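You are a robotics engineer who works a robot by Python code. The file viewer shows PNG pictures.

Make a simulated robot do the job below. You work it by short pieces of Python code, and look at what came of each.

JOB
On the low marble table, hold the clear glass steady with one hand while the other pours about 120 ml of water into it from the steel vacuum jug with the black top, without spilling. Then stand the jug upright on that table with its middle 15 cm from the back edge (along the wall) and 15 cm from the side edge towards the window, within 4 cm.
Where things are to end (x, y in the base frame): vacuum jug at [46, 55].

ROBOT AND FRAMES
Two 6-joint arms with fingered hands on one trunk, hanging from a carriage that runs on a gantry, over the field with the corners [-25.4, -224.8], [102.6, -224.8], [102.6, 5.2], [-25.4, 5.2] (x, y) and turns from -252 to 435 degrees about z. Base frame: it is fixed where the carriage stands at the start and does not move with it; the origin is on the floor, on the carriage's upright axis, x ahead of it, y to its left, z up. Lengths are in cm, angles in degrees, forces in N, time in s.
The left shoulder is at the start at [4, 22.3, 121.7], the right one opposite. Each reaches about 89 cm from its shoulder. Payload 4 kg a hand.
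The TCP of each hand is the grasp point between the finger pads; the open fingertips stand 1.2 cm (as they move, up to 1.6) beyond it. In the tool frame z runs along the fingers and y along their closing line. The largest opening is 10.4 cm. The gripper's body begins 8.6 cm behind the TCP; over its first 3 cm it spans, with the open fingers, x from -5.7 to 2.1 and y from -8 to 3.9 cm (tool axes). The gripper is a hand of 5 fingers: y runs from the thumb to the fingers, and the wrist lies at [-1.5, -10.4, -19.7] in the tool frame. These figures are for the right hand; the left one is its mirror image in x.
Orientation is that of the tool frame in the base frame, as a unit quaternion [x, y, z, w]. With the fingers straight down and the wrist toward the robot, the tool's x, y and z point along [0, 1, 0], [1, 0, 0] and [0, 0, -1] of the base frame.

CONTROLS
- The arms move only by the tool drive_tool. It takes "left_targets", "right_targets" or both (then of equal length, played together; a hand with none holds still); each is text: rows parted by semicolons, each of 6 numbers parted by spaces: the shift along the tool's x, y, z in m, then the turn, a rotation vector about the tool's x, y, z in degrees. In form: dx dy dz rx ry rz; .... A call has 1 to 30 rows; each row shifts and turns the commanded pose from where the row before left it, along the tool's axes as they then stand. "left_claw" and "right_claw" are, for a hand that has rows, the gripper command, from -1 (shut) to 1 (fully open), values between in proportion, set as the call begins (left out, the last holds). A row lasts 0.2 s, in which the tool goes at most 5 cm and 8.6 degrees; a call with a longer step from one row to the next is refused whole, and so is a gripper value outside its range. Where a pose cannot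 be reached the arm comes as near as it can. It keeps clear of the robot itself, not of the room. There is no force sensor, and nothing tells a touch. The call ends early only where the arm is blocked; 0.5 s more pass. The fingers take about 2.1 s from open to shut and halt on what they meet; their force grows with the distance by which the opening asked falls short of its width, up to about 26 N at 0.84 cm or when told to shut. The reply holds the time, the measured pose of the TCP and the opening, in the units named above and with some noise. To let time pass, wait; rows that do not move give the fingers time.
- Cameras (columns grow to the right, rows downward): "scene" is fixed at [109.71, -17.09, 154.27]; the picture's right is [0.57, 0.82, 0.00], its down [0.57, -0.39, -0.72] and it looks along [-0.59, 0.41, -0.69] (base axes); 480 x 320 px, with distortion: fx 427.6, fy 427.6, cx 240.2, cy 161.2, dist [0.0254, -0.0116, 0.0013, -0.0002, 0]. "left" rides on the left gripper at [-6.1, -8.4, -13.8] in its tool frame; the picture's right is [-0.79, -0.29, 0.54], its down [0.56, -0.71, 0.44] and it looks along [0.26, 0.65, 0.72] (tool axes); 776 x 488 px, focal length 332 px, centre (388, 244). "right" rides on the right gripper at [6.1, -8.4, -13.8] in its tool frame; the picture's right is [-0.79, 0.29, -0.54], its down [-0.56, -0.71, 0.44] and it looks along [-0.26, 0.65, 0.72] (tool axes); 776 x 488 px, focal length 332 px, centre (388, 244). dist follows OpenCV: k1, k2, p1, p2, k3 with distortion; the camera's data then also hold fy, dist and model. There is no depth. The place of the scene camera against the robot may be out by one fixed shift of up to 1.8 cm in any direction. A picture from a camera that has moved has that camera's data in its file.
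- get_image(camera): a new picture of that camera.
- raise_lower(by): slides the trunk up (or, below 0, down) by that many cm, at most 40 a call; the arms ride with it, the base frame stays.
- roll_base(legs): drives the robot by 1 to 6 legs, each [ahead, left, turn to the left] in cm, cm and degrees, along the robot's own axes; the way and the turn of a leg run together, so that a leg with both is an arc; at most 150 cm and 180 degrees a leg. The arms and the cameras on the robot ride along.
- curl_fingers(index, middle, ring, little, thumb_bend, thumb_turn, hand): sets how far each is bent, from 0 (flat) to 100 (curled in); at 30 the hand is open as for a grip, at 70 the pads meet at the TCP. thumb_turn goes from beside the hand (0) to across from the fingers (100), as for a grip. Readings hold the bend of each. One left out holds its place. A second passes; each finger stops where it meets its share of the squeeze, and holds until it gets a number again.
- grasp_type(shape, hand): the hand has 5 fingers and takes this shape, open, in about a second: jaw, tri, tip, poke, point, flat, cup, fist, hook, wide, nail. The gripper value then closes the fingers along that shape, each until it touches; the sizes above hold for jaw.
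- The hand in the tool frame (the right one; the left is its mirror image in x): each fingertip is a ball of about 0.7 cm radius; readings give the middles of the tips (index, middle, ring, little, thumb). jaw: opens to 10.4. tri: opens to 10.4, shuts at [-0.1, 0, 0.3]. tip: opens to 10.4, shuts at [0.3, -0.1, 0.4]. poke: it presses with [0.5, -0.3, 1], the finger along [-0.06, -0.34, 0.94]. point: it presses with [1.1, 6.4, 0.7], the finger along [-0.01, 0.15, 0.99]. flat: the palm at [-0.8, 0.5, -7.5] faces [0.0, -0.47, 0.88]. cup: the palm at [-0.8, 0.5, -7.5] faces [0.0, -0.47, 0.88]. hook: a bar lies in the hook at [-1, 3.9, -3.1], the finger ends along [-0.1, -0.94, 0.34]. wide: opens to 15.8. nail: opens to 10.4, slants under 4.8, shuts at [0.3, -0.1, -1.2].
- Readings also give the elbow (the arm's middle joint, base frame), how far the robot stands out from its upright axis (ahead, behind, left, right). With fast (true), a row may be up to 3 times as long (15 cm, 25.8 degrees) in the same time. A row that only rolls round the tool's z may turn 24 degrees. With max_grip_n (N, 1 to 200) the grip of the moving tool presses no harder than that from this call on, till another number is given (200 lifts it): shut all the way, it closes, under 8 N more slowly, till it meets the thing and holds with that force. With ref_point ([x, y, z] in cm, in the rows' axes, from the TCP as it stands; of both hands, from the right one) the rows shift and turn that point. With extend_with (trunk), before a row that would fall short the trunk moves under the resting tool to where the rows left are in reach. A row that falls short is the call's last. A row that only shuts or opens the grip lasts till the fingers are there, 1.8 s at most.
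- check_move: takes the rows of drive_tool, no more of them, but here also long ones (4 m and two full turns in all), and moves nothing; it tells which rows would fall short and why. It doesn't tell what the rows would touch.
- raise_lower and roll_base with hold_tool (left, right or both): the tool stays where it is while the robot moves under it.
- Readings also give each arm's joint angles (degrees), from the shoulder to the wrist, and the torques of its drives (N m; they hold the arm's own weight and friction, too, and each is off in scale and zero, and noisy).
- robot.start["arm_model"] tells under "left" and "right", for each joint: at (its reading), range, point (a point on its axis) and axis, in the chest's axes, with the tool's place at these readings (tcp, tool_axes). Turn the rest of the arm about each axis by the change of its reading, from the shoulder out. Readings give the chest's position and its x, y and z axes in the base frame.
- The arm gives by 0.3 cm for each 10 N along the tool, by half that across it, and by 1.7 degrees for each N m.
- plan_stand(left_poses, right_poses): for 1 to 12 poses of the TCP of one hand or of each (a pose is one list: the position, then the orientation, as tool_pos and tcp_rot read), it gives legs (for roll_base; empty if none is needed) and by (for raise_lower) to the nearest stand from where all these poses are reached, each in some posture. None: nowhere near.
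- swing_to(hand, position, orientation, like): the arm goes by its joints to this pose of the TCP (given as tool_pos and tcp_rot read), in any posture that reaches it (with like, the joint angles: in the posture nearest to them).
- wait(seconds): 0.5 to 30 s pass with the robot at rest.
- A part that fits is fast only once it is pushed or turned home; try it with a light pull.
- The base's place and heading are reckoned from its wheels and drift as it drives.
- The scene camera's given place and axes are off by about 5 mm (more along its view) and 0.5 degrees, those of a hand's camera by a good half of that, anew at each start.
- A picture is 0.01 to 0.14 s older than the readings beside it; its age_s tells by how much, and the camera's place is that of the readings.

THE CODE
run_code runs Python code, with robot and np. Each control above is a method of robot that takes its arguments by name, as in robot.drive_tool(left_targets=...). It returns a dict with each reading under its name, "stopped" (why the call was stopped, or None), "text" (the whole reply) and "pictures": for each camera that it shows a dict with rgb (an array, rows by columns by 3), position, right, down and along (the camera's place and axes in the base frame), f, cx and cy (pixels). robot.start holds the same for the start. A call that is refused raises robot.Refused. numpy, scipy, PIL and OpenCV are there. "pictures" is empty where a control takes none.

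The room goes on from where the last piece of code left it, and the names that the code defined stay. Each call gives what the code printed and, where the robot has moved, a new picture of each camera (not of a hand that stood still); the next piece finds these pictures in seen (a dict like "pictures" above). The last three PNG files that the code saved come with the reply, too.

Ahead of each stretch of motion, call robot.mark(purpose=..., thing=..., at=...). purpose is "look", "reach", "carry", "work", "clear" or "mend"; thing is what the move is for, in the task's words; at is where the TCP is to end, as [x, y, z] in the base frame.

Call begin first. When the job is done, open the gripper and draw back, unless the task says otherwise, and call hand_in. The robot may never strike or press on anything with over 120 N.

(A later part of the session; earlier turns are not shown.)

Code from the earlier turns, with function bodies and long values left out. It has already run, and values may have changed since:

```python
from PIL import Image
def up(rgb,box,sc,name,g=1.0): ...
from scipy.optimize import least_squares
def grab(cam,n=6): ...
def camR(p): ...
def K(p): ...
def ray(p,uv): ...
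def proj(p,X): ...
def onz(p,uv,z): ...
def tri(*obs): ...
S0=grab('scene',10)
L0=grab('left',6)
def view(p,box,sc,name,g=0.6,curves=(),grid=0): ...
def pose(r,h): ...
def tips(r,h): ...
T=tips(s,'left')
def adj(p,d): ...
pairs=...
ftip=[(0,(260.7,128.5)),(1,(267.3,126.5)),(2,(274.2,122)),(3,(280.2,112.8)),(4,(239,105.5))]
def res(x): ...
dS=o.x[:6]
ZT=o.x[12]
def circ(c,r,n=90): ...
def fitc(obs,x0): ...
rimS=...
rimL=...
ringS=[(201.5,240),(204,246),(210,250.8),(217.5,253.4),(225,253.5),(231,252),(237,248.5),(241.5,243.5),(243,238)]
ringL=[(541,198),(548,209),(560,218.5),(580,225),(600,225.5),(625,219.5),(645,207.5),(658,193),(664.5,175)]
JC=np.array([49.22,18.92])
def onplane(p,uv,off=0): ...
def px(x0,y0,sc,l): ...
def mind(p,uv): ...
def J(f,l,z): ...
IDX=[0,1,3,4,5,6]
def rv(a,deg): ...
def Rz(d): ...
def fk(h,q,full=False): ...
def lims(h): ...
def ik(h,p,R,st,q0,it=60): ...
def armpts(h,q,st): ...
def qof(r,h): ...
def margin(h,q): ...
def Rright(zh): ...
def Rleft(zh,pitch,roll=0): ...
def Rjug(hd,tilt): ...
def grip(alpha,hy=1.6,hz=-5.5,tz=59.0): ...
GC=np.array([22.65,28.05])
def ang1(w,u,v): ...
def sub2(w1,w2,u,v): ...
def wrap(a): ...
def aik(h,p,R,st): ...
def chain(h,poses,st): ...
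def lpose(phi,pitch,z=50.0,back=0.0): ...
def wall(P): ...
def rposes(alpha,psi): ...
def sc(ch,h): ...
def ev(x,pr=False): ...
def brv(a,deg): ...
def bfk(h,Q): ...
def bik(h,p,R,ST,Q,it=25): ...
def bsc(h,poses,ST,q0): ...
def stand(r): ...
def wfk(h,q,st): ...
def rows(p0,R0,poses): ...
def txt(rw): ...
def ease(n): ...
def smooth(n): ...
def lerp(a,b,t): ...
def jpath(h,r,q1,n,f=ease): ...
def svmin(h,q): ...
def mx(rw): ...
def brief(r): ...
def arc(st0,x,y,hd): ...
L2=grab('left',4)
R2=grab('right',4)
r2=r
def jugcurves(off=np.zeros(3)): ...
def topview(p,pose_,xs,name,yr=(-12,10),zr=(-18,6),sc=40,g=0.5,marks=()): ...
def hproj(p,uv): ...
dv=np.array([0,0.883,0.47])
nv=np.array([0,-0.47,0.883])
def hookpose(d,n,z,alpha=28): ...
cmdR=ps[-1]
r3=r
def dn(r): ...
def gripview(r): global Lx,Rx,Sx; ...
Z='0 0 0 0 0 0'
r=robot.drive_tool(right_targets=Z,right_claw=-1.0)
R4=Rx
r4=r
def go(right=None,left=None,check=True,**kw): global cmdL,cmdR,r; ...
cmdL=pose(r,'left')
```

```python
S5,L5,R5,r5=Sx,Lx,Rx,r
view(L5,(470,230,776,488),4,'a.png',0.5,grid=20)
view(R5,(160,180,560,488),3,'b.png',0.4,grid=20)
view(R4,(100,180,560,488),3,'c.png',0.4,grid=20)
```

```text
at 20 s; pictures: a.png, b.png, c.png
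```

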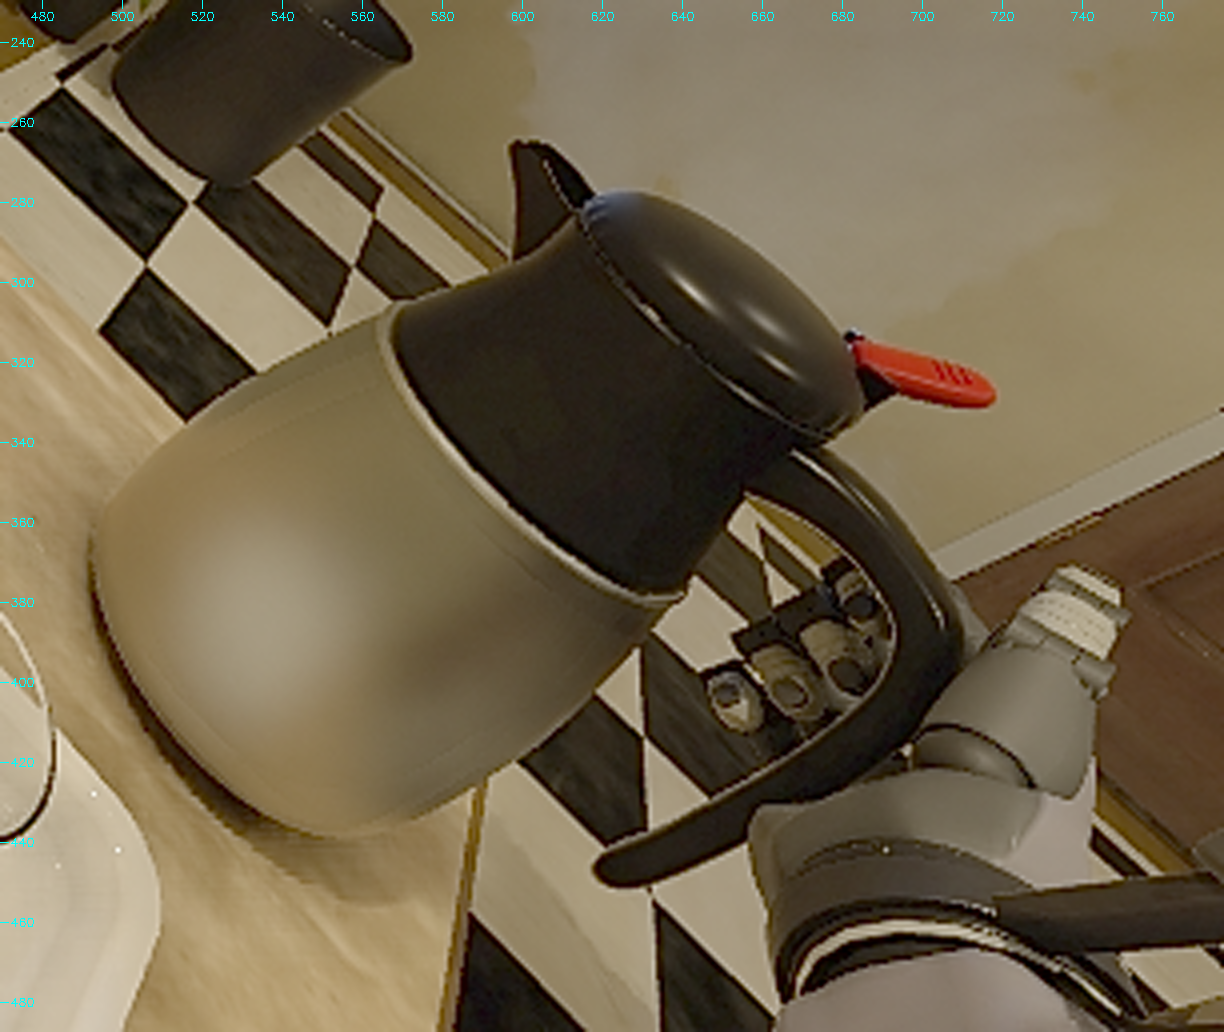

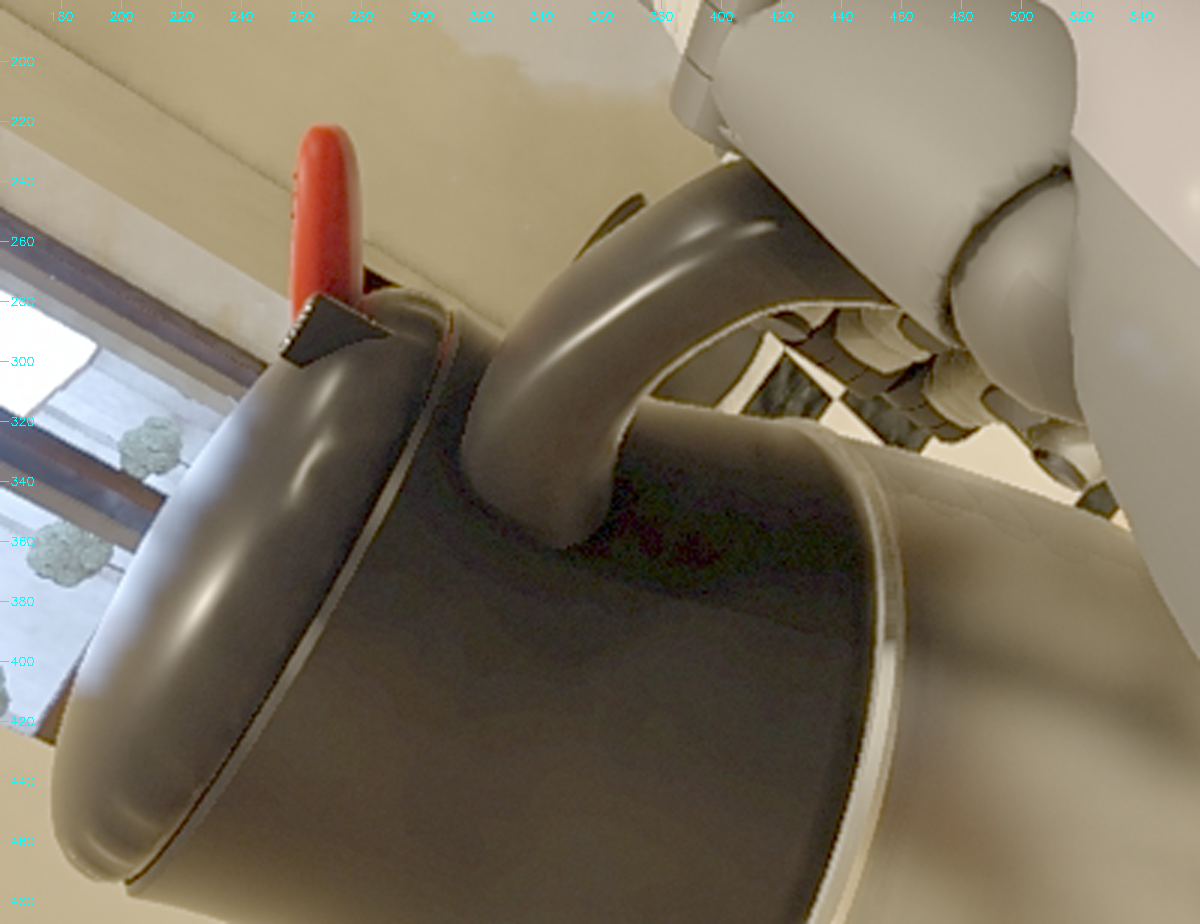

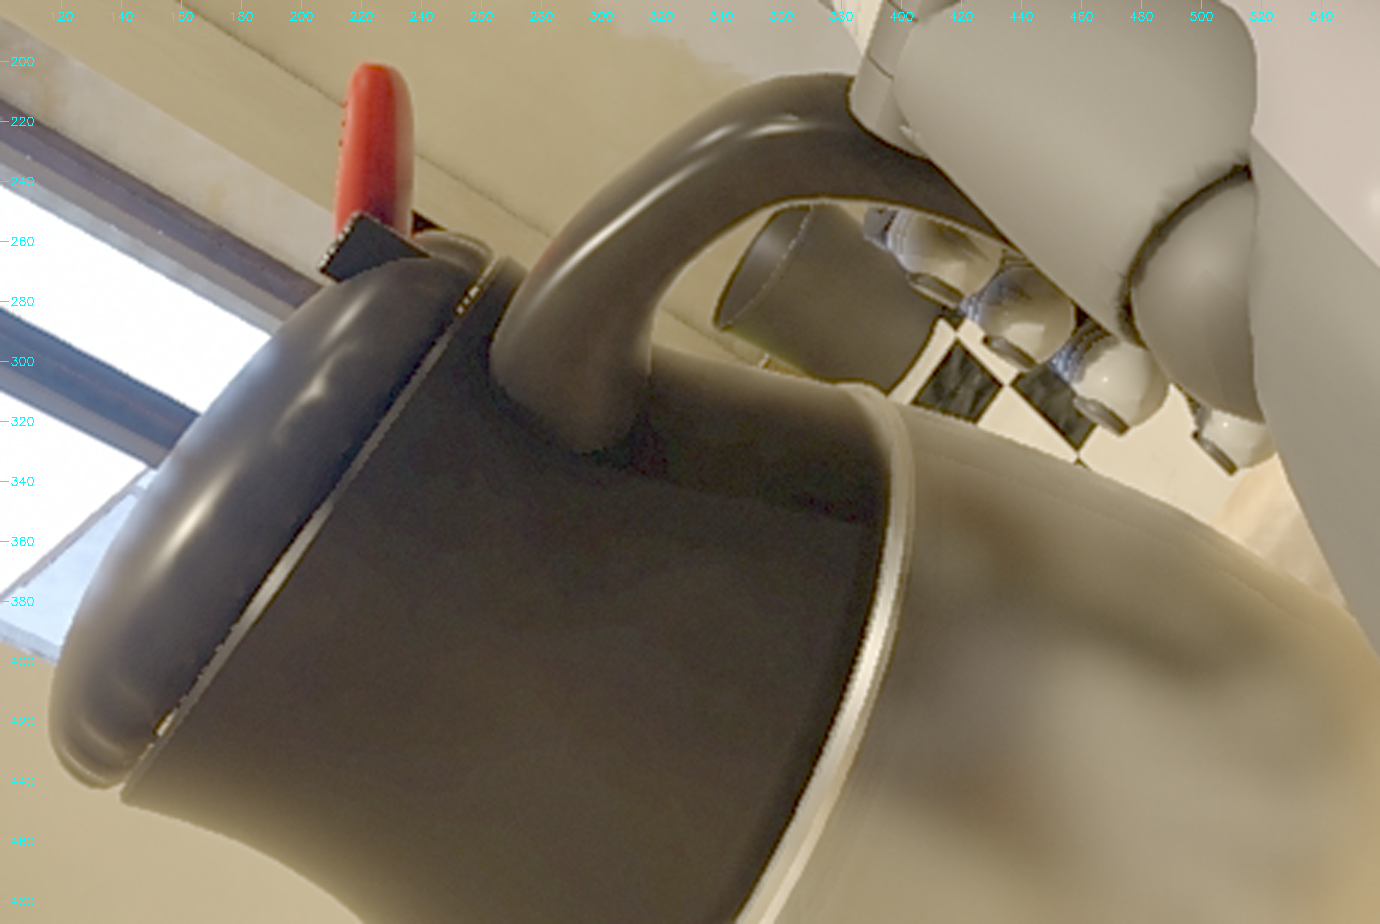

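```python
def cdist(p,C,uv):
    P=proj(p,C);uv=np.atleast_2d(uv);a=P[:-1][None];d=(P[1:]-P[:-1])[None];w=uv[:,None]-a
    t=np.clip((w*d).sum(2)/np.maximum((d*d).sum(2),1e-9),0,1);e=w-t[...,None]*d;n=np.linalg.norm(e,axis=2);i=n.argmin(1);k=np.arange(len(uv))
    return n[k,i]*np.sign(d[0,i,0]*w[k,i,1]-d[0,i,1]*w[k,i,0])
def jpose(x): return np.array(x[:3]),Rz(x[3])@rv([0,1,0],x[4])@rv([1,0,0],x[5])
def adjh(p,d): # mount correction in camera axes
    Rc=camR(p).T;return adj(p,np.r_[Rc@d[:3],Rc@d[3:]])
obs0=[('S',S0,'ring',ringS),('L',L0,'ring',ringL),
 ('L',L2,'ring',px(540,240,5,[(108,335),(118,380),(160,460),(220,530),(300,600),(370,645),(420,661)])),
 ('R',R4,'ring',px(100,180,3,[(885,420),(900,470),(897,560),(875,660),(830,770),(770,890)])),
 ('L',L2,'seam',px(540,240,5,[(347,205),(385,260),(440,325),(510,392),(580,448),(620,468)])),
 ('L',L0,'seam',px(490,50,4,[(250,490),(310,510),(380,516),(470,500),(550,460),(610,410)])),
 ('R',R4,'seam',px(100,180,3,[(485,275),(440,345),(370,445),(300,545),(220,655),(140,765)])),
 ('L',L0,'lev',[(642.5,71)]),('L',L2,'lev',px(540,240,5,[(820,415)])),('R',R4,'lev',px(100,180,3,[(375,88)])),('R',R2,'lev',[(185.5,335)]),('S',S0,'lev',[(204,222)]),
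 ('L',L2,'htip',px(540,240,5,[(370,961)])),('L',L0,'htip',[(712,177)]),('S',S0,'htip',[(184.5,262.3)]),('R',R2,'htip',[(457,449)]),
 ('L',L2,'spL',px(540,240,5,[(268,108)])),('L',L0,'spL',[(515,178)]),('S',S0,'spL',[(246.5,209.5)]),('L',L0,'spR',[(511.5,166)]),('S',S0,'spR',[(249.3,215)])]
def model(m): return {'ring':circ([0,0,m[0]],m[1],120),'seam':circ([0,0,m[2]],m[3],120),'lev':m[4:7],'htip':np.array([m[7],0,m[8]]),'spL':np.array([m[9],m[10],m[11]]),'spR':np.array([m[9],-m[10],m[11]])}
def ores(obs,M,pj,Rj,cal):
    out=[]
    for c,p,k,uv in obs:
        q=cal(c,p);X=M[k]@Rj.T+pj;w=1/0.6 if c=='S' else 1/1.0 if c=='L' else 1/2.0
        out+=list(w*(cdist(q,X,np.array(uv)) if X.ndim==2 else proj(q,X)[0]-uv[0]))
    return out
tipobs=[(r2,R2,i,uv) for i,uv in[(0,(400,240.5)),(1,(421.5,259.5)),(2,(451,282.5))]]
def mkcal(x,drift):
    def cal(c,p):
        if c=='S':return adj(p,x[:6])
        q=adjh(p,x[6:12] if c=='L' else x[12:18])
        return q if p is L0 else adj(q,np.r_[drift,0,0,0,0])
    return cal
def res(x):
    cal=mkcal(x,x[18:20]);out=ores(obs0,model(x[23:35]),np.r_[x[20:22],ZT],Rz(x[22]),cal)
    for a,b in pairs: out+=list((onz(cal('S',S0),a,x[35])-onz(cal('L',L0),b,x[35]))[:2]/0.25)
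    for i,uv in ftip: out+=list((proj(cal('S',S0),T[i])[0]-uv)/0.7)
    for rr_,p,i,uv in tipobs: out+=list((proj(adjh(p,x[12:18]),tips(rr_,'right')[i])[0]-uv)/4)
    g=x[36:40];Cg=circ(g[:3],g[3],120)
    for c,p,uv in[('S',S0,rimS),('L',L0,rimL),('L',L2,px(300,150,3,[(367,700),(385,660),(420,648),(470,668),(520,725),(549,800),(543,855),(505,879),(470,874)]))]: out+=list(cdist(cal(c,p),Cg,np.array(uv))/(0.6 if c=='S' else 1))
    out+=list(x[:3]/1.0)+list(x[3:6]/0.35)+list(x[6:18]/0.25)+list(x[18:20]/0.5)
    return out
x0=np.r_[np.zeros(20),JC,73,15.7,5.9,22.2,4.6,-5.2,-2.1,26.2,-11.2,7.3,7.5,1,22.7,43,GC,53.4,3.6]
o=least_squares(res,x0);X=o.x;print(o.cost,len(o.fun));print(X[:6],X[6:12],X[12:18],X[18:20]);print('jug',X[20:23],'model',X[23:35],'zt',X[35],'glass',X[36:40])
M=model(X[23:35]);cal=mkcal(X,X[18:20])
S5raw=dict(S5);S5raw.update({k:S0[k] for k in('position','right','down','along')})
obs5=[('S',S5raw,'ring',px(130,190,8,[(548,415),(590,462),(652,490),(720,494),(790,472),(850,420)])),('S',S5raw,'lev',px(130,190,8,[(550,232)])),('S',S5raw,'htip',px(130,190,8,[(378,533)])),('S',S5raw,'spL',px(130,190,8,[(908,160)])),('S',S5raw,'spR',px(130,190,8,[(927,205)])),
('L',L5,'ring',px(470,230,4,[(385,330),(398,375),(440,445),(500,505),(570,563),(630,595),(665,600)])),('L',L5,'seam',px(470,230,4,[(582,220),(610,265),(660,322),(720,377),(780,420),(812,436)])),
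('L',L5,'lev',px(470,230,4,[(983,393)])),('L',L5,'htip',px(470,230,4,[(617,866)])),('L',L5,'spL',px(470,230,4,[(515,147)])),
('R',R5,'ring',px(160,180,3,[(860,480),(882,540),(888,630),(875,740),(850,830),(822,910)])),('R',R5,'seam',px(160,180,3,[(450,330),(425,415),(370,530),(300,660),(220,780),(150,865)])),('R',R5,'lev',px(160,180,3,[(324,150)]))]
def fitjug(obs,x0):
    o=least_squares(lambda x:ores(obs,M,*jpose(x),cal),x0);print('cost',round(o.cost,1),len(o.fun));return o.x
xj=fitjug(obs5,[49,18,44,73,0,0]);print(xj)
DR=np.r_[X[18:20],0]
def ingrip(xj,r):
    pj,Rj=jpose(xj);p,R=pose(r,'right');p=p+DR
    print('jug fwd in tool',R.T@Rj[:,0],'up',R.T@Rj[:,2])
    for h in(10,13,16,18):
        v=R.T@(pj+Rj@[-11.3,0,h]-p);print('handle h',h,'x',v[0].round(2),'d',(v@dv).round(2),'n',(v@nv).round(2))
    print('lowest',(circ([0,0,0],6.7)@Rj.T+pj)[:,2].min()-ZT)
    return Rj.T@(p-pj),Rj.T@R
ingrip(np.r_[X[20:22],ZT,X[22],0,0],r4);G=ingrip(xj,r5)
```

```text
26.612931072346242 154
[ 0.89 -0.24  0.14  0.14  0.21  0.06] [ 0.47 -0.06  0.24 -0.04  0.15 -0.05] [ 0.03  0.17 -0.18 -0.11 -0.05 -0.19] [-0.22 -0.06]
jug [49.28 18.78 73.14] model [ 15.28   5.86  22.54   4.69  -5.32  -2.35  25.66 -11.27   7.96   7.54   0.93  22.51] zt 42.857680643620974 glass [22.71 27.88 53.53  3.61]
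cost 51.3 47
[48.4  17.08 43.41 66.63  2.27 -1.81]
jug fwd in tool [-0.   -0.47  0.88] up [1. 0. 0.]
handle h 10 x -6.52 d -0.99 n -5.44
handle h 13 x -3.52 d -0.99 n -5.43
handle h 16 x -0.52 d -0.98 n -5.43
handle h 18 x 1.48 d -0.97 n -5.43
lowest 0.0
jug fwd in tool [-0.03 -0.38  0.93] up [ 1.   -0.04  0.02]
handle h 10 x -8.61 d -2.68 n -6.63
handle h 13 x -5.62 d -2.75 n -6.51
handle h 16 x -2.62 d -2.83 n -6.4
handle h 18 x -0.62 d -2.88 n -6.33
lowest 0.13319176342093186
at 20 s; pictures: none, as the robot has not moved
```

```python
gp,gR=G  # tool pose in jug frame
GO=np.r_[X[36:38],0]-DR;print('glass in odometry frame',GO)
SPT=np.array([7.54,0,22.5])
st=stand(r)
def toolof(pj,Rj): return pj+Rj@gp,Rj@gR
def pourpose(psi,th,zz,back=1.2):
    Rj=Rjug(psi,th);return toolof(GO+[0,0,zz]-Rz(psi)@[back,0,0]-Rj@SPT,Rj)
prof=np.array([(6.0,0),(6.8,0.5),(7.4,3),(7.5,6),(7.3,9),(6.8,12.5),(5.9,15.3),(4.9,17.8),(4.4,20.5),(4.7,22.5),(4.6,23.5),(3,24.6)])
JP=np.vstack([circ([0,0,h],rr_,36) for rr_,h in prof])
for th in(0,15,30,40,50,60,70,80,90,100):
    P=(JP-SPT)@Rjug(0,th).T;near=P[np.linalg.norm(P[:,:2]-[1.2,0],axis=1)<4.6];print(th,'lowest',P[:,2].min().round(1),'at',P[P[:,2].argmin(),0].round(1),'lowest over glass',near[:,2].min().round(1) if len(near) else None)
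for psi in(150,160,170,180):
    q=np.array([24,19,70,96,-63,-3.]);print(psi)
    for th,zz in[(15,68),(40,63),(60,58),(75,56.5),(90,56.5),(100,56.5)]:
        q,e=ik('right',*pourpose(psi,th,zz),st,q);print('  ',th,q.round(0),round(e,1),round(svmin('right',q),1))
# load from torques
def payload(r,h='right'):
    q=qof(r,h);a,B,pts,axs=fk(h,q,True);c=a+B@(gR.T@(np.array([0,0,9])-gp));return np.einsum('ij,ij->i',np.cross(c-pts,[0,0,9.81]),axs)/100
print(payload(r),(np.array(r5['right_joint torques'])-np.mean([r4['right_joint torques'],r3['right_joint torques']],0))[IDX])
```

```text
glass in odometry frame [22.93 27.94  0.  ]
0 lowest -22.5 at -1.5 lowest over glass -22.5
15 lowest -21.3 at -7.3 lowest over glass -9.5
30 lowest -18.7 at -12.6 lowest over glass 1.4
40 lowest -16.4 at -14.7 lowest over glass 1.8
50 lowest -13.6 at -17.3 lowest over glass 2.2
60 lowest -10.4 at -19.4 lowest over glass 1.7
70 lowest -6.8 at -20.9 lowest over glass 2.3
80 lowest -3.2 at -19.2 lowest over glass 2.7
90 lowest 0.0 at -16.5 lowest over glass 2.8
100 lowest 2.5 at -9.7 lowest over glass 2.7
150
   15 [  1.   8. 104.  60. -35.  30.] 0.0 5.2
   40 [  3.  -1. 110.  29. -49.  27.] 0.0 8.2
   60 [  5. -15. 110.   7. -54.  13.] 0.0 9.2
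   75 [  6. -23. 107. -12. -54.   1.] 3.4 8.8
   90 [  8. -23. 104. -34. -50.  -8.] 14.5 7.4
   100 [  8. -23. 101. -49. -45. -11.] 20.8 6.2
160
   15 [ 10.  13.  94.  76. -43.  19.] 0.0 5.5
   40 [ 10.   5. 103.  44. -53.  19.] 0.0 7.8
   60 [ 10.  -8. 105.  20. -58.   7.] 0.0 9.2
   75 [ 10. -21. 106.   1. -59.  -5.] 0.0 9.4
   90 [ 10. -23. 105. -19. -56. -18.] 10.2 8.6
   100 [  9. -23. 104. -33. -51. -25.] 18.2 7.4
170
   15 [ 20.  13.  80.  85. -54.   8.] 0.0 6.1
   40 [ 18.   7.  93.  56. -58.   8.] 0.0 7.7
   60 [ 16.  -3.  99.  33. -62.  -1.] 0.0 9.0
   75 [ 14. -15. 103.  14. -64. -11.] 0.0 9.6
   90 [ 13. -23. 104.  -6. -61. -25.] 5.5 9.3
   100 [ 11. -23. 105. -19. -57. -35.] 14.3 8.6
180
   15 [ 32.  12.  61.  90. -66.  -3.] 0.0 5.4
   40 [ 27.   8.  80.  65. -65.  -2.] 0.0 7.6
   60 [ 22.  -0.  91.  43. -66.  -9.] 0.0 9.0
   75 [ 19. -11.  98.  25. -68. -18.] 0.0 9.6
   90 [ 16. -23. 103.   6. -67. -31.] 0.7 9.6
   100 [ 13. -23. 105.  -6. -63. -42.] 9.7 9.3
[ 5.34  0.76  4.96 -1.29 -0.04  0.81] [ 4.73  2.2   5.28 -1.46 -0.05  0.59]
at 20 s; pictures: none, as the robot has not moved
```

```python
def cavity(rs,lip):
    hs=np.arange(1.0,22.5,0.25);rr_=np.interp(hs,prof[:10,1],prof[:10,0])-rs
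    g=np.arange(-7.4,7.5,0.25);F,Lg,Hh=np.meshgrid(g,g,hs,indexing='ij');m=F**2+Lg**2<rr_[None,None]**2
    F,Hh=F[m],Hh[m];return lambda th:(((-(F-lip[0])*np.sin(np.radians(th))+(Hh-lip[1])*np.cos(np.radians(th)))<0).sum()*0.25**3)
for rs,lip in[(0.3,(7.5,22.5)),(0.8,(7.5,22.5)),(1.3,(7.5,22.5)),(0.3,(4.1,20)),(0.8,(3.6,20)),(1.3,(3.1,20))]:
    f=cavity(rs,lip);print(rs,lip,[(th,int(f(th))) for th in(0,40,50,60,65,70,75,80,85,90,95,100)])
for dz in(0,4):
  st2=(*st[:3],st[3]+dz)
  for psi in(185,195,205):
    q=np.array([24,19,70,96,-63,-3.]);print(dz,psi)
    for th,zz in[(30,66),(45,62),(60,58),(75,56.5),(90,56.5),(95,56.5),(100,56.5)]:
        q,e=ik('right',*pourpose(psi,th,zz),st2,q);print('  ',th,q.round(0),round(e,1),round(svmin('right',q),1))
  for phi in(-35,-25,-15):
    q,e=ik('left',GO+[0,0,50],Rleft(phi,25),st2,qof(r,'left'));print('L',phi,q.round(0),round(e,1),round(svmin('left',q),1),armpts('left',q,st2)[[2,3,4,5]].round(0).tolist())
```

```text
0.3 (7.5, 22.5) [(0, 2564), (40, 2117), (50, 1782), (60, 1230), (65, 924), (70, 641), (75, 396), (80, 193), (85, 48), (90, 0), (95, 0), (100, 0)]
0.8 (7.5, 22.5) [(0, 2172), (40, 1821), (50, 1542), (60, 1063), (65, 785), (70, 527), (75, 307), (80, 130), (85, 17), (90, 0), (95, 0), (100, 0)]
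1.3 (7.5, 22.5) [(0, 1813), (40, 1546), (50, 1318), (60, 910), (65, 659), (70, 426), (75, 231), (80, 81), (85, 2), (90, 0), (95, 0), (100, 0)]
0.3 (4.1, 20) [(0, 2425), (40, 2150), (50, 1953), (60, 1615), (65, 1382), (70, 1146), (75, 914), (80, 694), (85, 492), (90, 331), (95, 153), (100, 46)]
0.8 (3.6, 20) [(0, 2063), (40, 1878), (50, 1738), (60, 1484), (65, 1291), (70, 1080), (75, 866), (80, 660), (85, 470), (90, 306), (95, 147), (100, 45)]
1.3 (3.1, 20) [(0, 1732), (40, 1615), (50, 1521), (60, 1339), (65, 1191), (70, 1009), (75, 815), (80, 624), (85, 446), (90, 291), (95, 140), (100, 43)]
0 185
   30 [ 35.  10.  66.  77. -70.  -6.] 0.0 6.2
   45 [ 31.   6.  77.  64. -69.  -8.] 0.0 7.7
   60 [ 26.   0.  86.  48. -69. -14.] 0.0 8.9
   75 [ 21.  -9.  95.  30. -70. -21.] 0.0 9.7
   90 [ 17. -21. 102.  11. -70. -33.] 0.0 9.7
   95 [ 16. -23. 103.   6. -68. -39.] 2.8 9.6
   100 [ 14. -23. 105.  -0. -66. -44.] 7.3 9.5
0 195
   30 [ 52.   8.  35.  80. -77. -23.] 0.0 2.1
   45 [ 41.   5.  59.  68. -75. -20.] 0.0 5.9
   60 [ 34.   1.  74.  55. -74. -24.] 0.0 8.2
   75 [ 27.  -6.  88.  39. -74. -28.] 0.0 9.7
   90 [ 21. -17.  99.  22. -75. -39.] 0.0 9.8
   95 [ 19. -21. 101.  16. -74. -44.] 0.0 9.7
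   100 [ 16. -23. 103.  11. -72. -49.] 2.5 9.6
0 205
   30 [ 56.   5.  30.  77. -84. -26.] 3.6 1.4
   45 [ 60.   4.  23.  71. -78. -40.] 0.3 0.4
   60 [ 43.   0.  58.  60. -78. -34.] 0.0 6.1
   75 [ 33.  -5.  79.  46. -78. -36.] 0.0 9.2
   90 [ 25. -14.  94.  31. -79. -44.] 0.0 9.9
   95 [ 22. -17.  98.  26. -79. -49.] 0.0 9.8
   100 [ 20. -21. 101.  21. -78. -54.] 0.0 9.6
L -35 [ 20.  -8.  57.  67. -50. -16.] 0.0 4.9 [[-13.0, 6.0, 73.0], [-7.0, 13.0, 68.0], [2.0, 30.0, 57.0], [7.0, 30.0, 55.0]]
L -25 [ 13. -11.  66.  62. -41.  -9.] 0.0 5.1 [[-13.0, 2.0, 71.0], [-7.0, 9.0, 67.0], [2.0, 26.0, 57.0], [7.0, 28.0, 55.0]]
L -15 [  8. -15.  71.  54. -32.  -3.] 0.0 4.7 [[-12.0, -2.0, 71.0], [-7.0, 5.0, 66.0], [2.0, 23.0, 57.0], [7.0, 25.0, 55.0]]
4 185
   30 [ 37.  10.  56.  80. -68. -15.] 0.0 5.0
   45 [ 31.   6.  70.  66. -66. -15.] 0.0 6.9
   60 [ 25.   1.  80.  50. -64. -19.] 0.0 8.3
   75 [ 20.  -8.  90.  32. -65. -25.] 0.0 9.4
   90 [ 15. -20.  98.  14. -64. -35.] 0.0 9.7
   95 [ 13. -23.  99.   8. -62. -40.] 0.9 9.6
   100 [ 11. -23. 100.   3. -60. -45.] 5.2 9.5
4 195
   30 [ 52.   8.  30.  81. -76. -29.] 1.5 1.3
   45 [ 43.   5.  48.  71. -72. -29.] 0.0 4.3
   60 [ 34.   1.  67.  57. -70. -30.] 0.0 7.2
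   75 [ 26.  -6.  83.  41. -69. -33.] 0.0 9.2
   90 [ 19. -16.  94.  24. -69. -42.] 0.0 9.8
   95 [ 17. -20.  97.  19. -68. -46.] 0.0 9.8
   100 [ 14. -23.  99.  14. -66. -51.] 0.6 9.7
4 205
   30 [ 54.   5.  30.  77. -82. -29.] 5.1 1.4
   45 [ 54.   3.  30.  70. -77. -40.] 2.0 1.4
   60 [ 45.   1.  48.  62. -74. -42.] 0.0 4.6
   75 [ 32.  -5.  73.  48. -74. -42.] 0.0 8.5
   90 [ 23. -13.  89.  33. -74. -48.] 0.0 9.9
   95 [ 20. -16.  93.  28. -73. -52.] 0.0 9.9
   100 [ 17. -19.  97.  24. -72. -57.] 0.0 9.8
L -35 [ 29.  -6.  34.  82. -47. -35.] 0.0 1.8 [[-11.0, 11.0, 79.0], [-7.0, 17.0, 72.0], [2.0, 30.0, 57.0], [7.0, 30.0, 55.0]]
L -25 [ 18.  -8.  51.  75. -38. -24.] 0.0 3.5 [[-13.0, 5.0, 76.0], [-8.0, 11.0, 70.0], [2.0, 26.0, 57.0], [7.0, 28.0, 55.0]]
L -15 [ 12. -12.  59.  70. -28. -18.] 0.0 3.4 [[-13.0, 1.0, 75.0], [-7.0, 7.0, 69.0], [2.0, 23.0, 57.0], [7.0, 25.0, 55.0]]
at 20 s; pictures: none, as the robot has not moved
```

```python
PHI=-27
RL=Rleft(PHI,25);PL=GO+[0,0,50.2]+RL@[0,0,0.3]
preL=(PL-RL@[0,0,6.5]+[0,0,1.0],RL)
n=12
pl=[lerp(cmdL,preL,t) for t in smooth(n)]
pr_=[(cmdR[0]+[0,0,4*t],cmdR[1]) for t in smooth(n)]
print(preL[0],mx(rows(*cmdL,pl)))
robot.mark(purpose='reach',thing='clear glass',at=PL.round(1).tolist())
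go(right=pr_,left=pl);brief(r);dn(r)
S6=grab('scene',6);L6=grab('left',4);R6=grab('right',4);r6=r
gl=[(circ([*X[36:39]],3.61),(0,255,0)),(circ([*X[36:38],43.8],2.7),(0,255,0))]
view(cal('L',L6),(250,150,650,488),3,'a.png',0.6,gl,grid=20)
im=np.clip(255*(np.abs(R6['rgb']-R5['rgb'])/60),0,255).astype(np.uint8);Image.fromarray(im).save('b.png')
print(payload(r),np.array(r['right_joint torques'])[IDX])
```

```text
[17.92 30.5  53.82] (np.float64(2.016794396354856), np.float64(0.28950301672528717))
t 24.1 stopped None stand [ -6.02 -18.87  61.03 103.72]
left [17.79, 30.6, 53.85] [0.199, 0.82, -0.125, 0.522] w 10.38 q [10.3, -4.9, 0.0, 77.8, 60.6, -49.5, -0.8] tq [9.13, -0.92, 1.82, 7.29, 0.26, 0.51, 0.21]
right [48.72, 12.83, 66.52] [0.655, 0.271, 0.653, -0.269] w 0.2 q [-1.1, -8.0, 0.0, 99.9, 88.8, 52.3, -11.3] tq [16.83, -0.2, -0.14, 13.51, -2.05, -0.88, 1.11]
bend [95.0, 100.0, 99.0, 92.0, 82.0, 14.0] w 0.2
[[ 0.59 -0.71 -4.99 -2.97 -4.07]
 [-1.04 -0.07 -5.74 -2.76 -5.04]
 [-2.73 -0.15 -6.14 -3.02 -5.35]
 [-4.44  0.08 -5.99 -2.74 -5.33]
 [ 3.89  5.21 -4.41  2.53 -6.34]]
[ 5.34  0.78  5.07 -1.15 -0.43  0.81] [16.83 -0.2  13.51 -2.05 -0.88  1.11]
at 24 s; pictures: scene, right, left, a.png, b.png
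```

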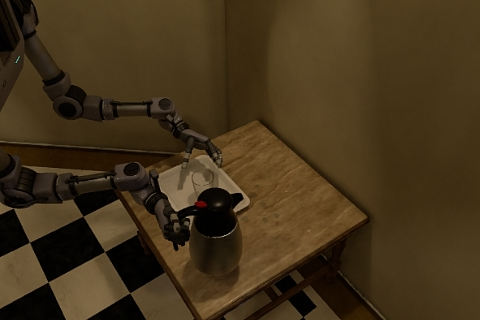

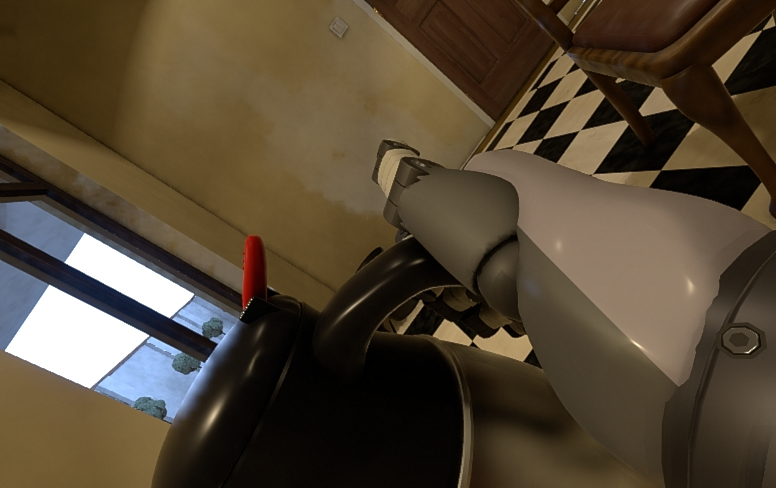

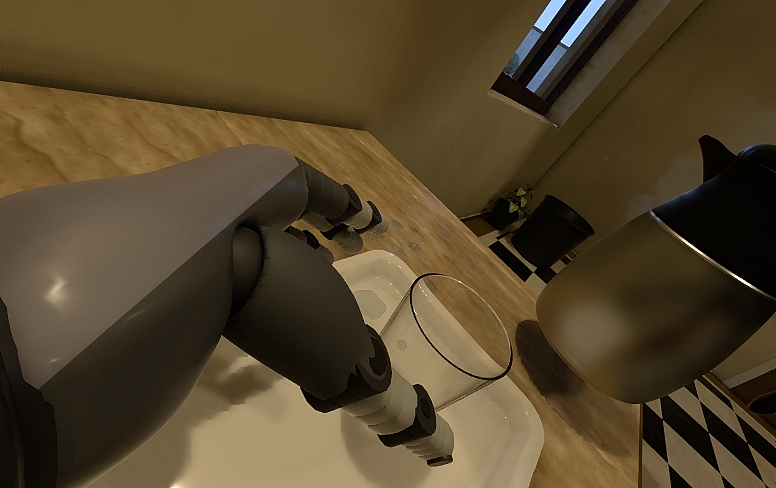

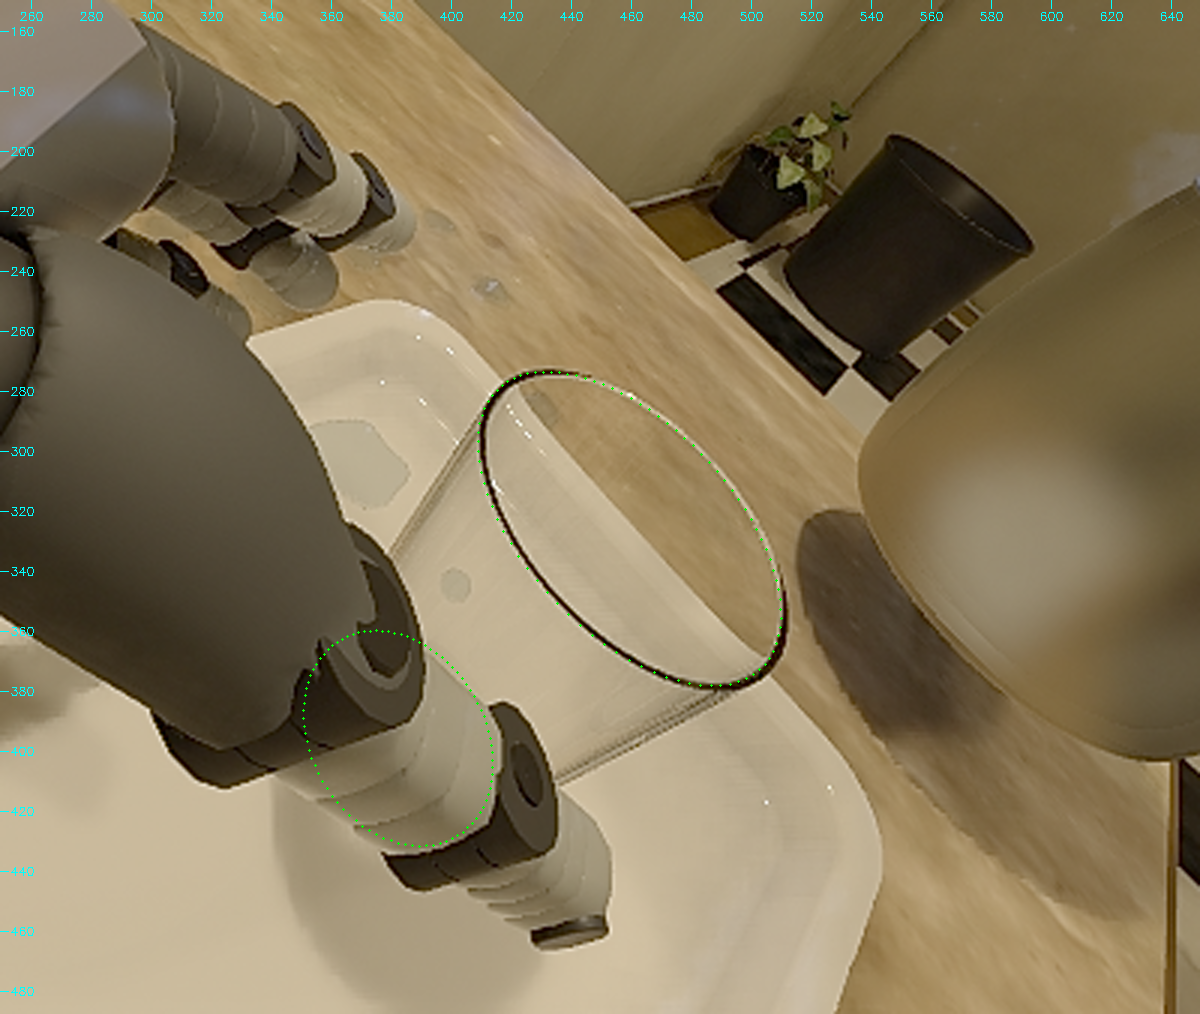

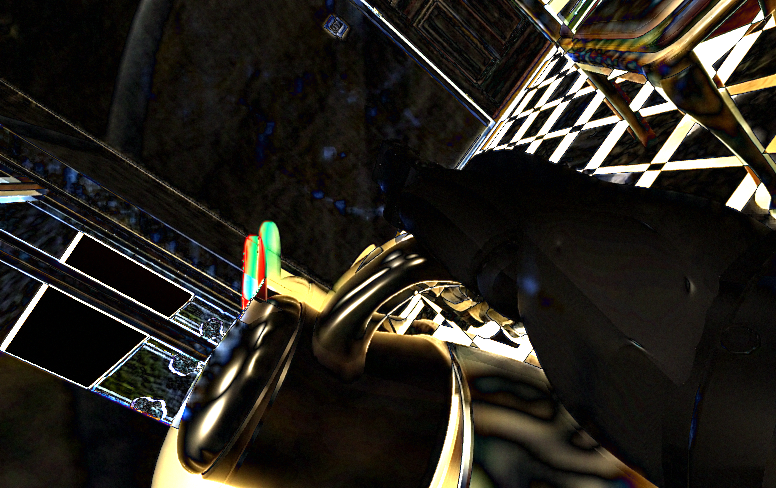

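```python
view(R6,(140,200,560,488),3,'a.png',0.4,grid=20)
view(L6,(520,110,776,420),4,'b.png',0.45,grid=20)
view(S6,(145,175,265,290),9,'c.png',0.45,grid=10)
```

```text
at 24 s; pictures: a.png, b.png, c.png
```

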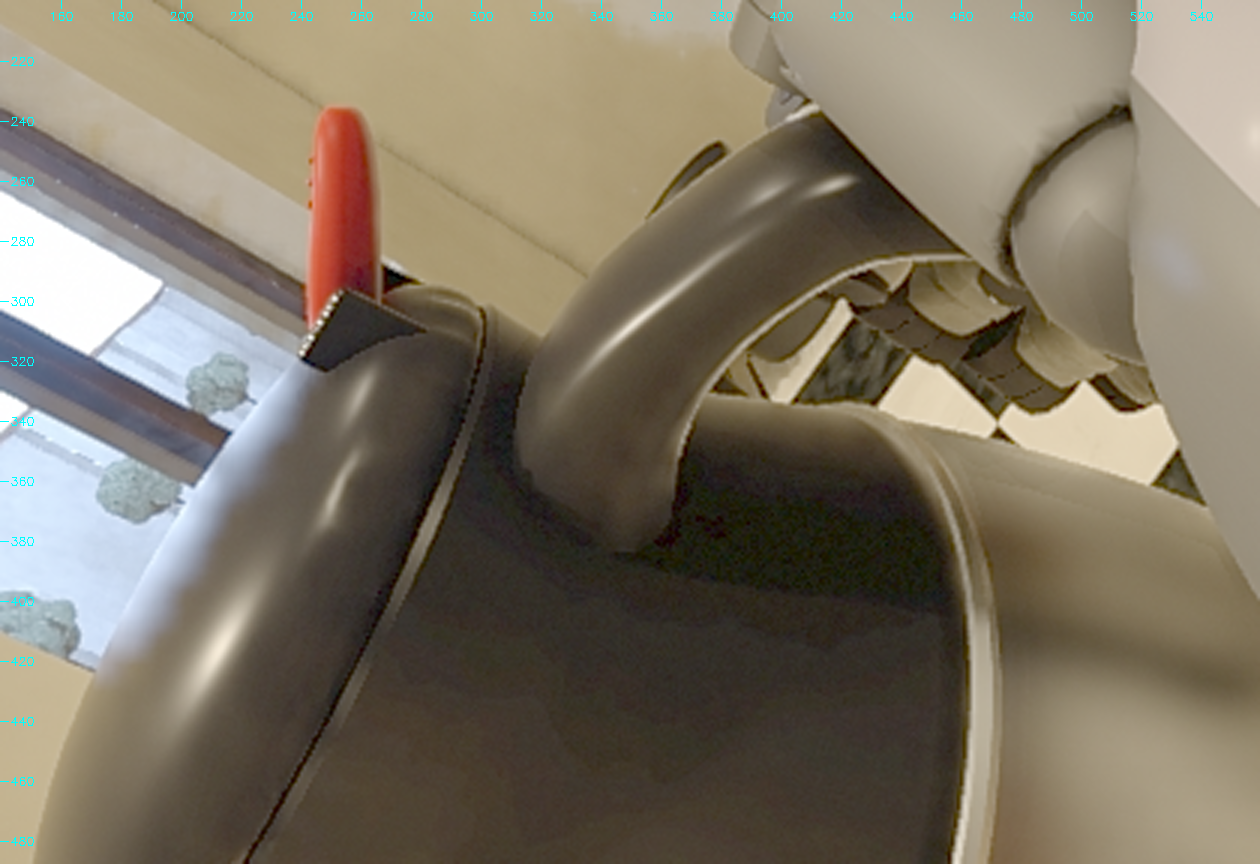

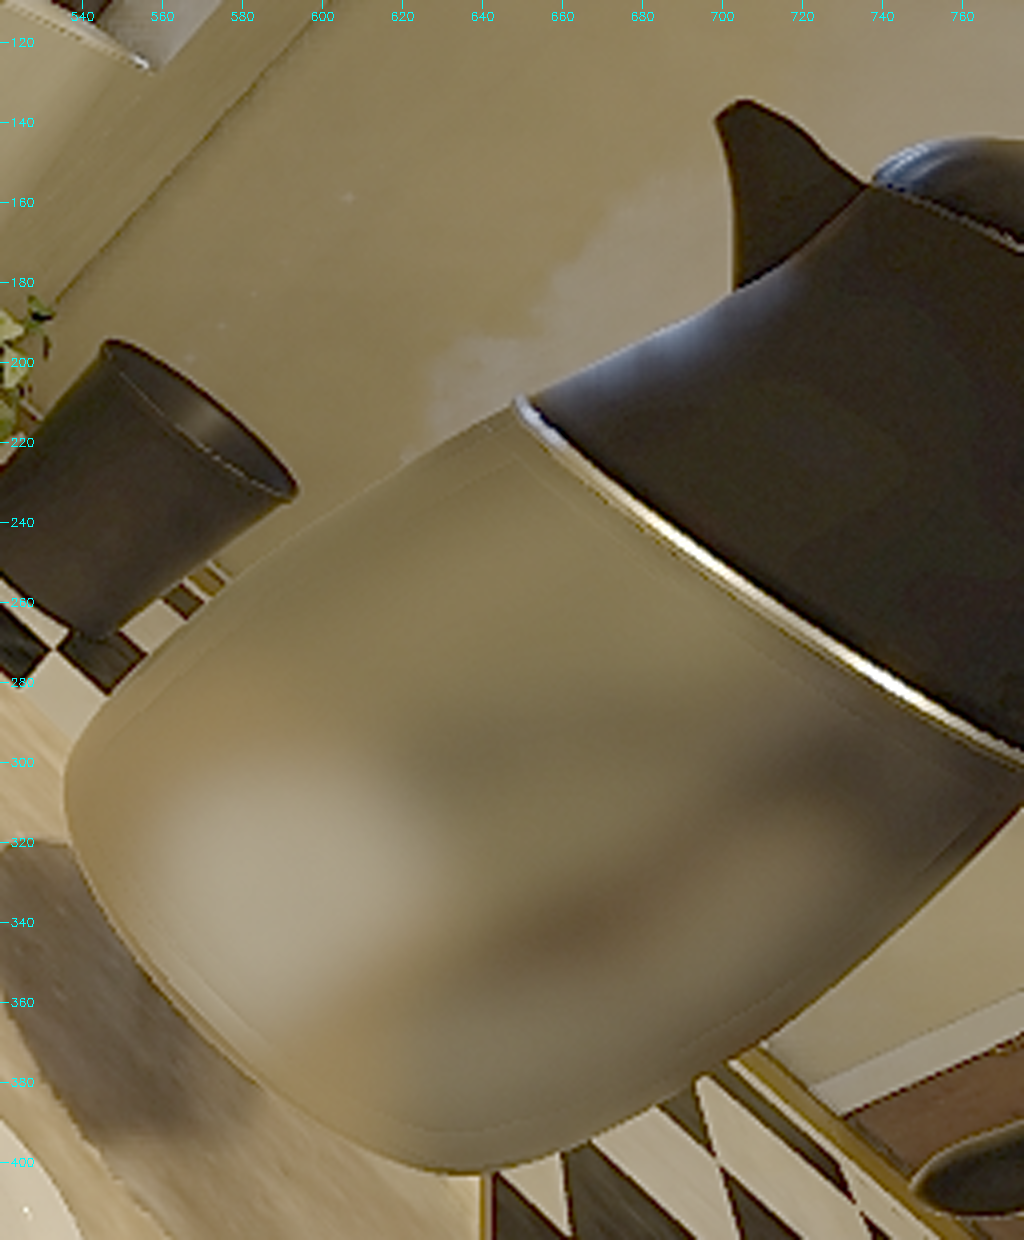

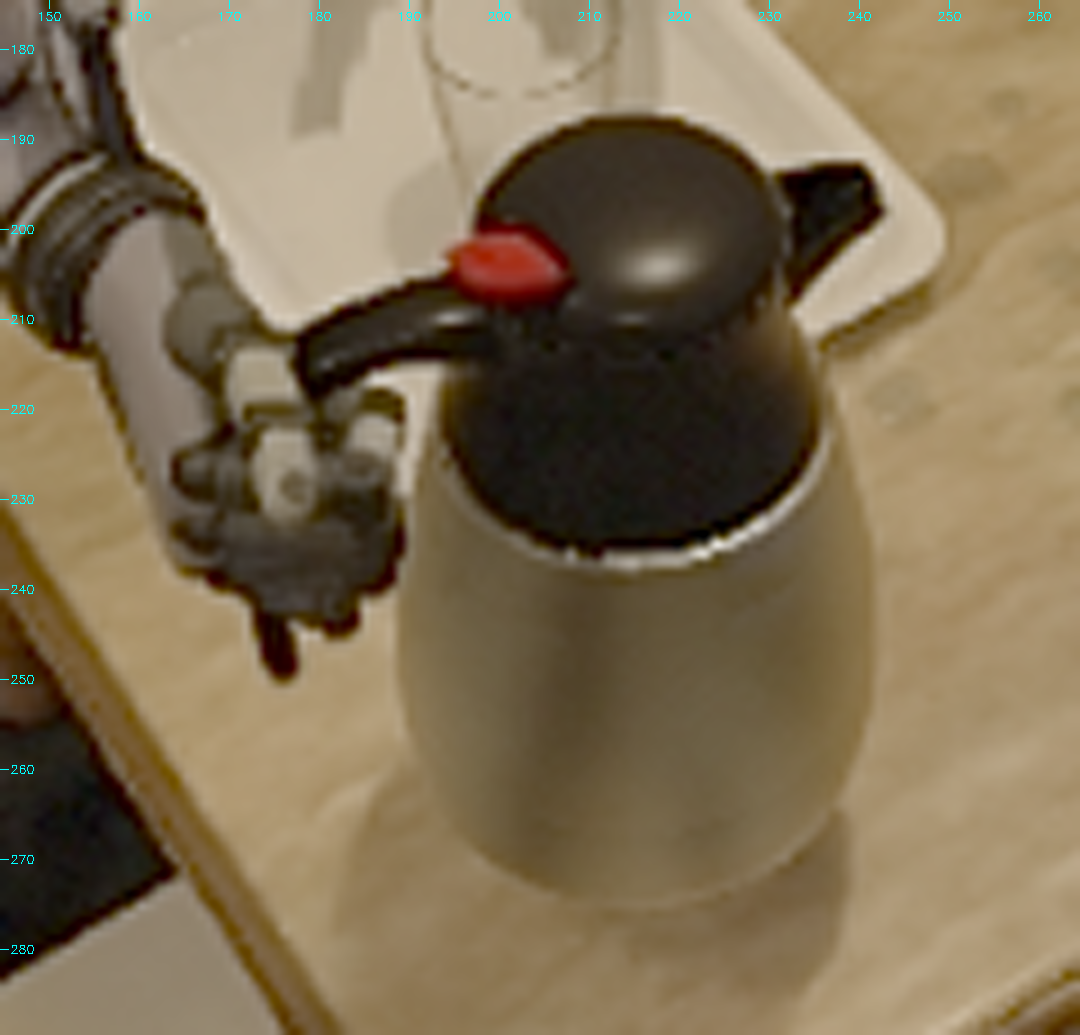

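```python
obs6=[('S',S6,'ring',px(145,175,9,[(445,450),(490,515),(570,553),(640,562),(715,550),(790,500),(825,440)])),('S',S6,'lev',px(145,175,9,[(475,258)])),('S',S6,'htip',px(145,175,9,[(281,665)])),('S',S6,'spL',px(145,175,9,[(865,165)])),('S',S6,'spR',px(145,175,9,[(884,207)])),
('L',L6,'ring',px(520,110,4,[(525,412),(580,465),(680,540),(800,625),(900,690),(1010,756)])),('L',L6,'seam',px(520,110,4,[(885,187),(950,213),(1015,245)])),('L',L6,'htip',px(520,110,4,[(950,1178)])),('L',L6,'spL',px(520,110,4,[(718,120)])),
('R',R6,'ring',px(140,200,3,[(915,450),(960,520),(982,630),(982,740),(968,850)])),('R',R6,'seam',px(140,200,3,[(485,330),(465,440),(420,550),(365,665),(300,780),(255,855)])),('R',R6,'lev',px(140,200,3,[(340,135)]))]
xj=fitjug(obs6,[48,17,47,73,0,0]);print(xj);G=ingrip(xj,r6)
```

```text
cost 31.3 41
[47.04 17.4  47.4  75.33  2.83 -2.02]
jug fwd in tool [-0.05 -0.51  0.86] up [ 1.   -0.05  0.02]
handle h 10 x -8.61 d -2.65 n -6.76
handle h 13 x -5.61 d -2.77 n -6.63
handle h 16 x -2.62 d -2.88 n -6.5
handle h 18 x -0.62 d -2.95 n -6.41
lowest 4.059734065599244
at 24 s; pictures: none, as the robot has not moved
```

```python
gp,gR=G
def jugof(p,R): Rj=R@gR.T;return p-Rj@gp,Rj
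def jang(Rj):
    lft=Rj[:,1];hd=np.degrees(np.arctan2(-lft[0],lft[1]));roll=np.degrees(np.arcsin(lft[2]));fw=Rz(hd)@[1,0,0]
    return hd%360,np.degrees(np.arctan2(Rj[:,2]@fw,Rj[2,2])),roll
st=stand(r)
def planq(q0,q1,des,N,wp=0.6,wa=0.6,wh=0.1,ws=2.0,st=None):
    st=st or stand(r);ts=np.linspace(0,1,N+1);Bs=np.array([np.sin(np.pi*k*ts) for k in(1,2,3,4)]).T
    Rb=Rz(st[2]);D=[des(t) for t in ts]
    def Qof(x): return q0+np.outer(ts,q1-q0)+Bs@x.reshape(4,6)
    def f(x):
        Q=Qof(x);p,R,_,_=bfk('right',Q);out=[]
        for k in range(1,N):
            pj,Rj=jugof(Rb@p[k]+[st[0],st[1],st[3]],Rb@R[k]);a=jang(Rj);c=pj+Rj@[0,0,11]
            out+=list(wp*(c-D[k][0])*[1,1,2])+[wh*wrap(a[0]-D[k][1]),wa*(a[1]-D[k][2]),wa*a[2]]
        lo,hi=lims('right')
        return np.r_[out,ws*np.diff(Q,2,axis=0).ravel()*(N/20)**2,3*np.maximum(0,lo+5-Q).ravel()]
    o=least_squares(f,np.zeros(24));return lambda t:q0+t*(q1-q0)+np.sin(np.pi*t*np.arange(1,5))@o.x.reshape(4,6)
q0,e=ik('right',*cmdR,st,qof(r,'right'));print(q0,e)
endp=pourpose(190,55,61.0,back=2.0);q1,e=ik('right',*endp,st,[35,3,70,60,-73,-20.]);print(q1,e)
pj0,Rj0=jugof(*cmdR);c0=pj0+Rj0@[0,0,11];pj1,Rj1=jugof(*endp);c1=pj1+Rj1@[0,0,11];print(c0,c1,jang(Rj0))
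def des(t): return c0+(c1-c0)*t+np.array([1.5,0,1.5])*np.sin(np.pi*t),jang(Rj0)[0]+(190-jang(Rj0)[0])*t,3+52*t**2.2
Qf=planq(q0,q1,des,20)
for t in np.linspace(0,1,11):
    q=Qf(t);p,R=wfk('right',q,st);pj,Rj=jugof(p,R);P=JP@Rj.T+pj
    print(round(t,1),q.round(0),round(svmin('right',q),1),(pj+Rj@[0,0,11]).round(1),np.round(jang(Rj),1),'low',P[:,2].min().round(1),'toglass',np.linalg.norm(P-(GO+[0,0,53]),axis=1).min().round(1),'spout',(pj+Rj@SPT).round(1),armpts('right',q,st)[4].round(0))
```

```text
[ -1.18  -8.08  99.88  88.59  52.13 -10.92] 0.0013332096827293333
[ 29.33   3.17  80.39  59.19 -64.06 -15.67] 0.019493035287311503
[47.08 18.17 58.48] [38.43 30.68 60.58] (np.float64(75.56041362661135), np.float64(2.6058678727183415), np.float64(-2.0466047042132236))
0.0 [ -1.  -8. 100.  89.  52. -11.] 6.1 [47.1 18.2 58.5] [75.6  2.6 -2. ] low 47.2 toglass 18.8 spout [48.7 26.1 69.6] [27.  6. 65.]
0.1 [-1.  2. 96. 92. 33. -2.] 3.9 [47.4 21.4 57.7] [95.8 -0.  -5.3] low 46.2 toglass 18.3 spout [45.6 28.8 69.2] [33.  3. 63.]
0.2 [ 1. 11. 92. 93. 14.  7.] 1.7 [46.8 22.8 57.6] [115.1   0.4  -6.2] low 46.0 toglass 17.4 spout [42.4 29.2 69. ] [39.  1. 62.]
0.3 [ 5. 17. 89. 91. -4. 14.] 0.4 [46.4 23.1 58.5] [131.8   3.6  -5.5] low 46.9 toglass 17.0 spout [40.1 28.5 69.5] [45.  0. 64.]
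0.4 [ 10.  21.  87.  87. -18.  18.] 2.3 [46.1 23.2 59.8] [144.5   8.4  -3.4] low 48.0 toglass 17.0 spout [38.3 28.  70. ] [49.  1. 68.]
0.5 [ 15.  21.  85.  82. -30.  19.] 3.7 [45.3 23.8 60.7] [153.7  13.7  -1.4] low 48.6 toglass 16.7 spout [36.2 28.  70. ] [51.  3. 70.]
0.6 [ 19.  19.  83.  78. -39.  17.] 4.8 [44.  25.  61.1] [160.9  19.4  -0.3] low 48.7 toglass 15.5 spout [33.6 28.6 69.4] [52.  6. 73.]
0.7 [ 23.  15.  82.  73. -46.  12.] 5.7 [42.4 26.5 61.2] [167.6  26.4  -0.1] low 48.7 toglass 14.3 spout [30.8 29.1 68.1] [51.  8. 74.]
0.8 [ 26.  11.  81.  68. -53.   4.] 6.5 [41.1 27.9 61. ] [174.4  34.9  -0.2] low 48.5 toglass 12.9 spout [28.4 29.1 66.1] [49. 11. 76.]
0.9 [ 28.   7.  81.  64. -58.  -5.] 7.2 [39.8 29.2 60.7] [181.9  44.7  -0.3] low 48.5 toglass 11.7 spout [26.4 28.8 63.6] [48. 14. 77.]
1.0 [ 29.   3.  80.  59. -64. -16.] 7.8 [38.4 30.7 60.6] [190.  55.   0.] low 49.0 toglass 10.3 spout [24.9 28.3 61. ] [45. 16. 78.]
at 24 s; pictures: none, as the robot has not moved
```

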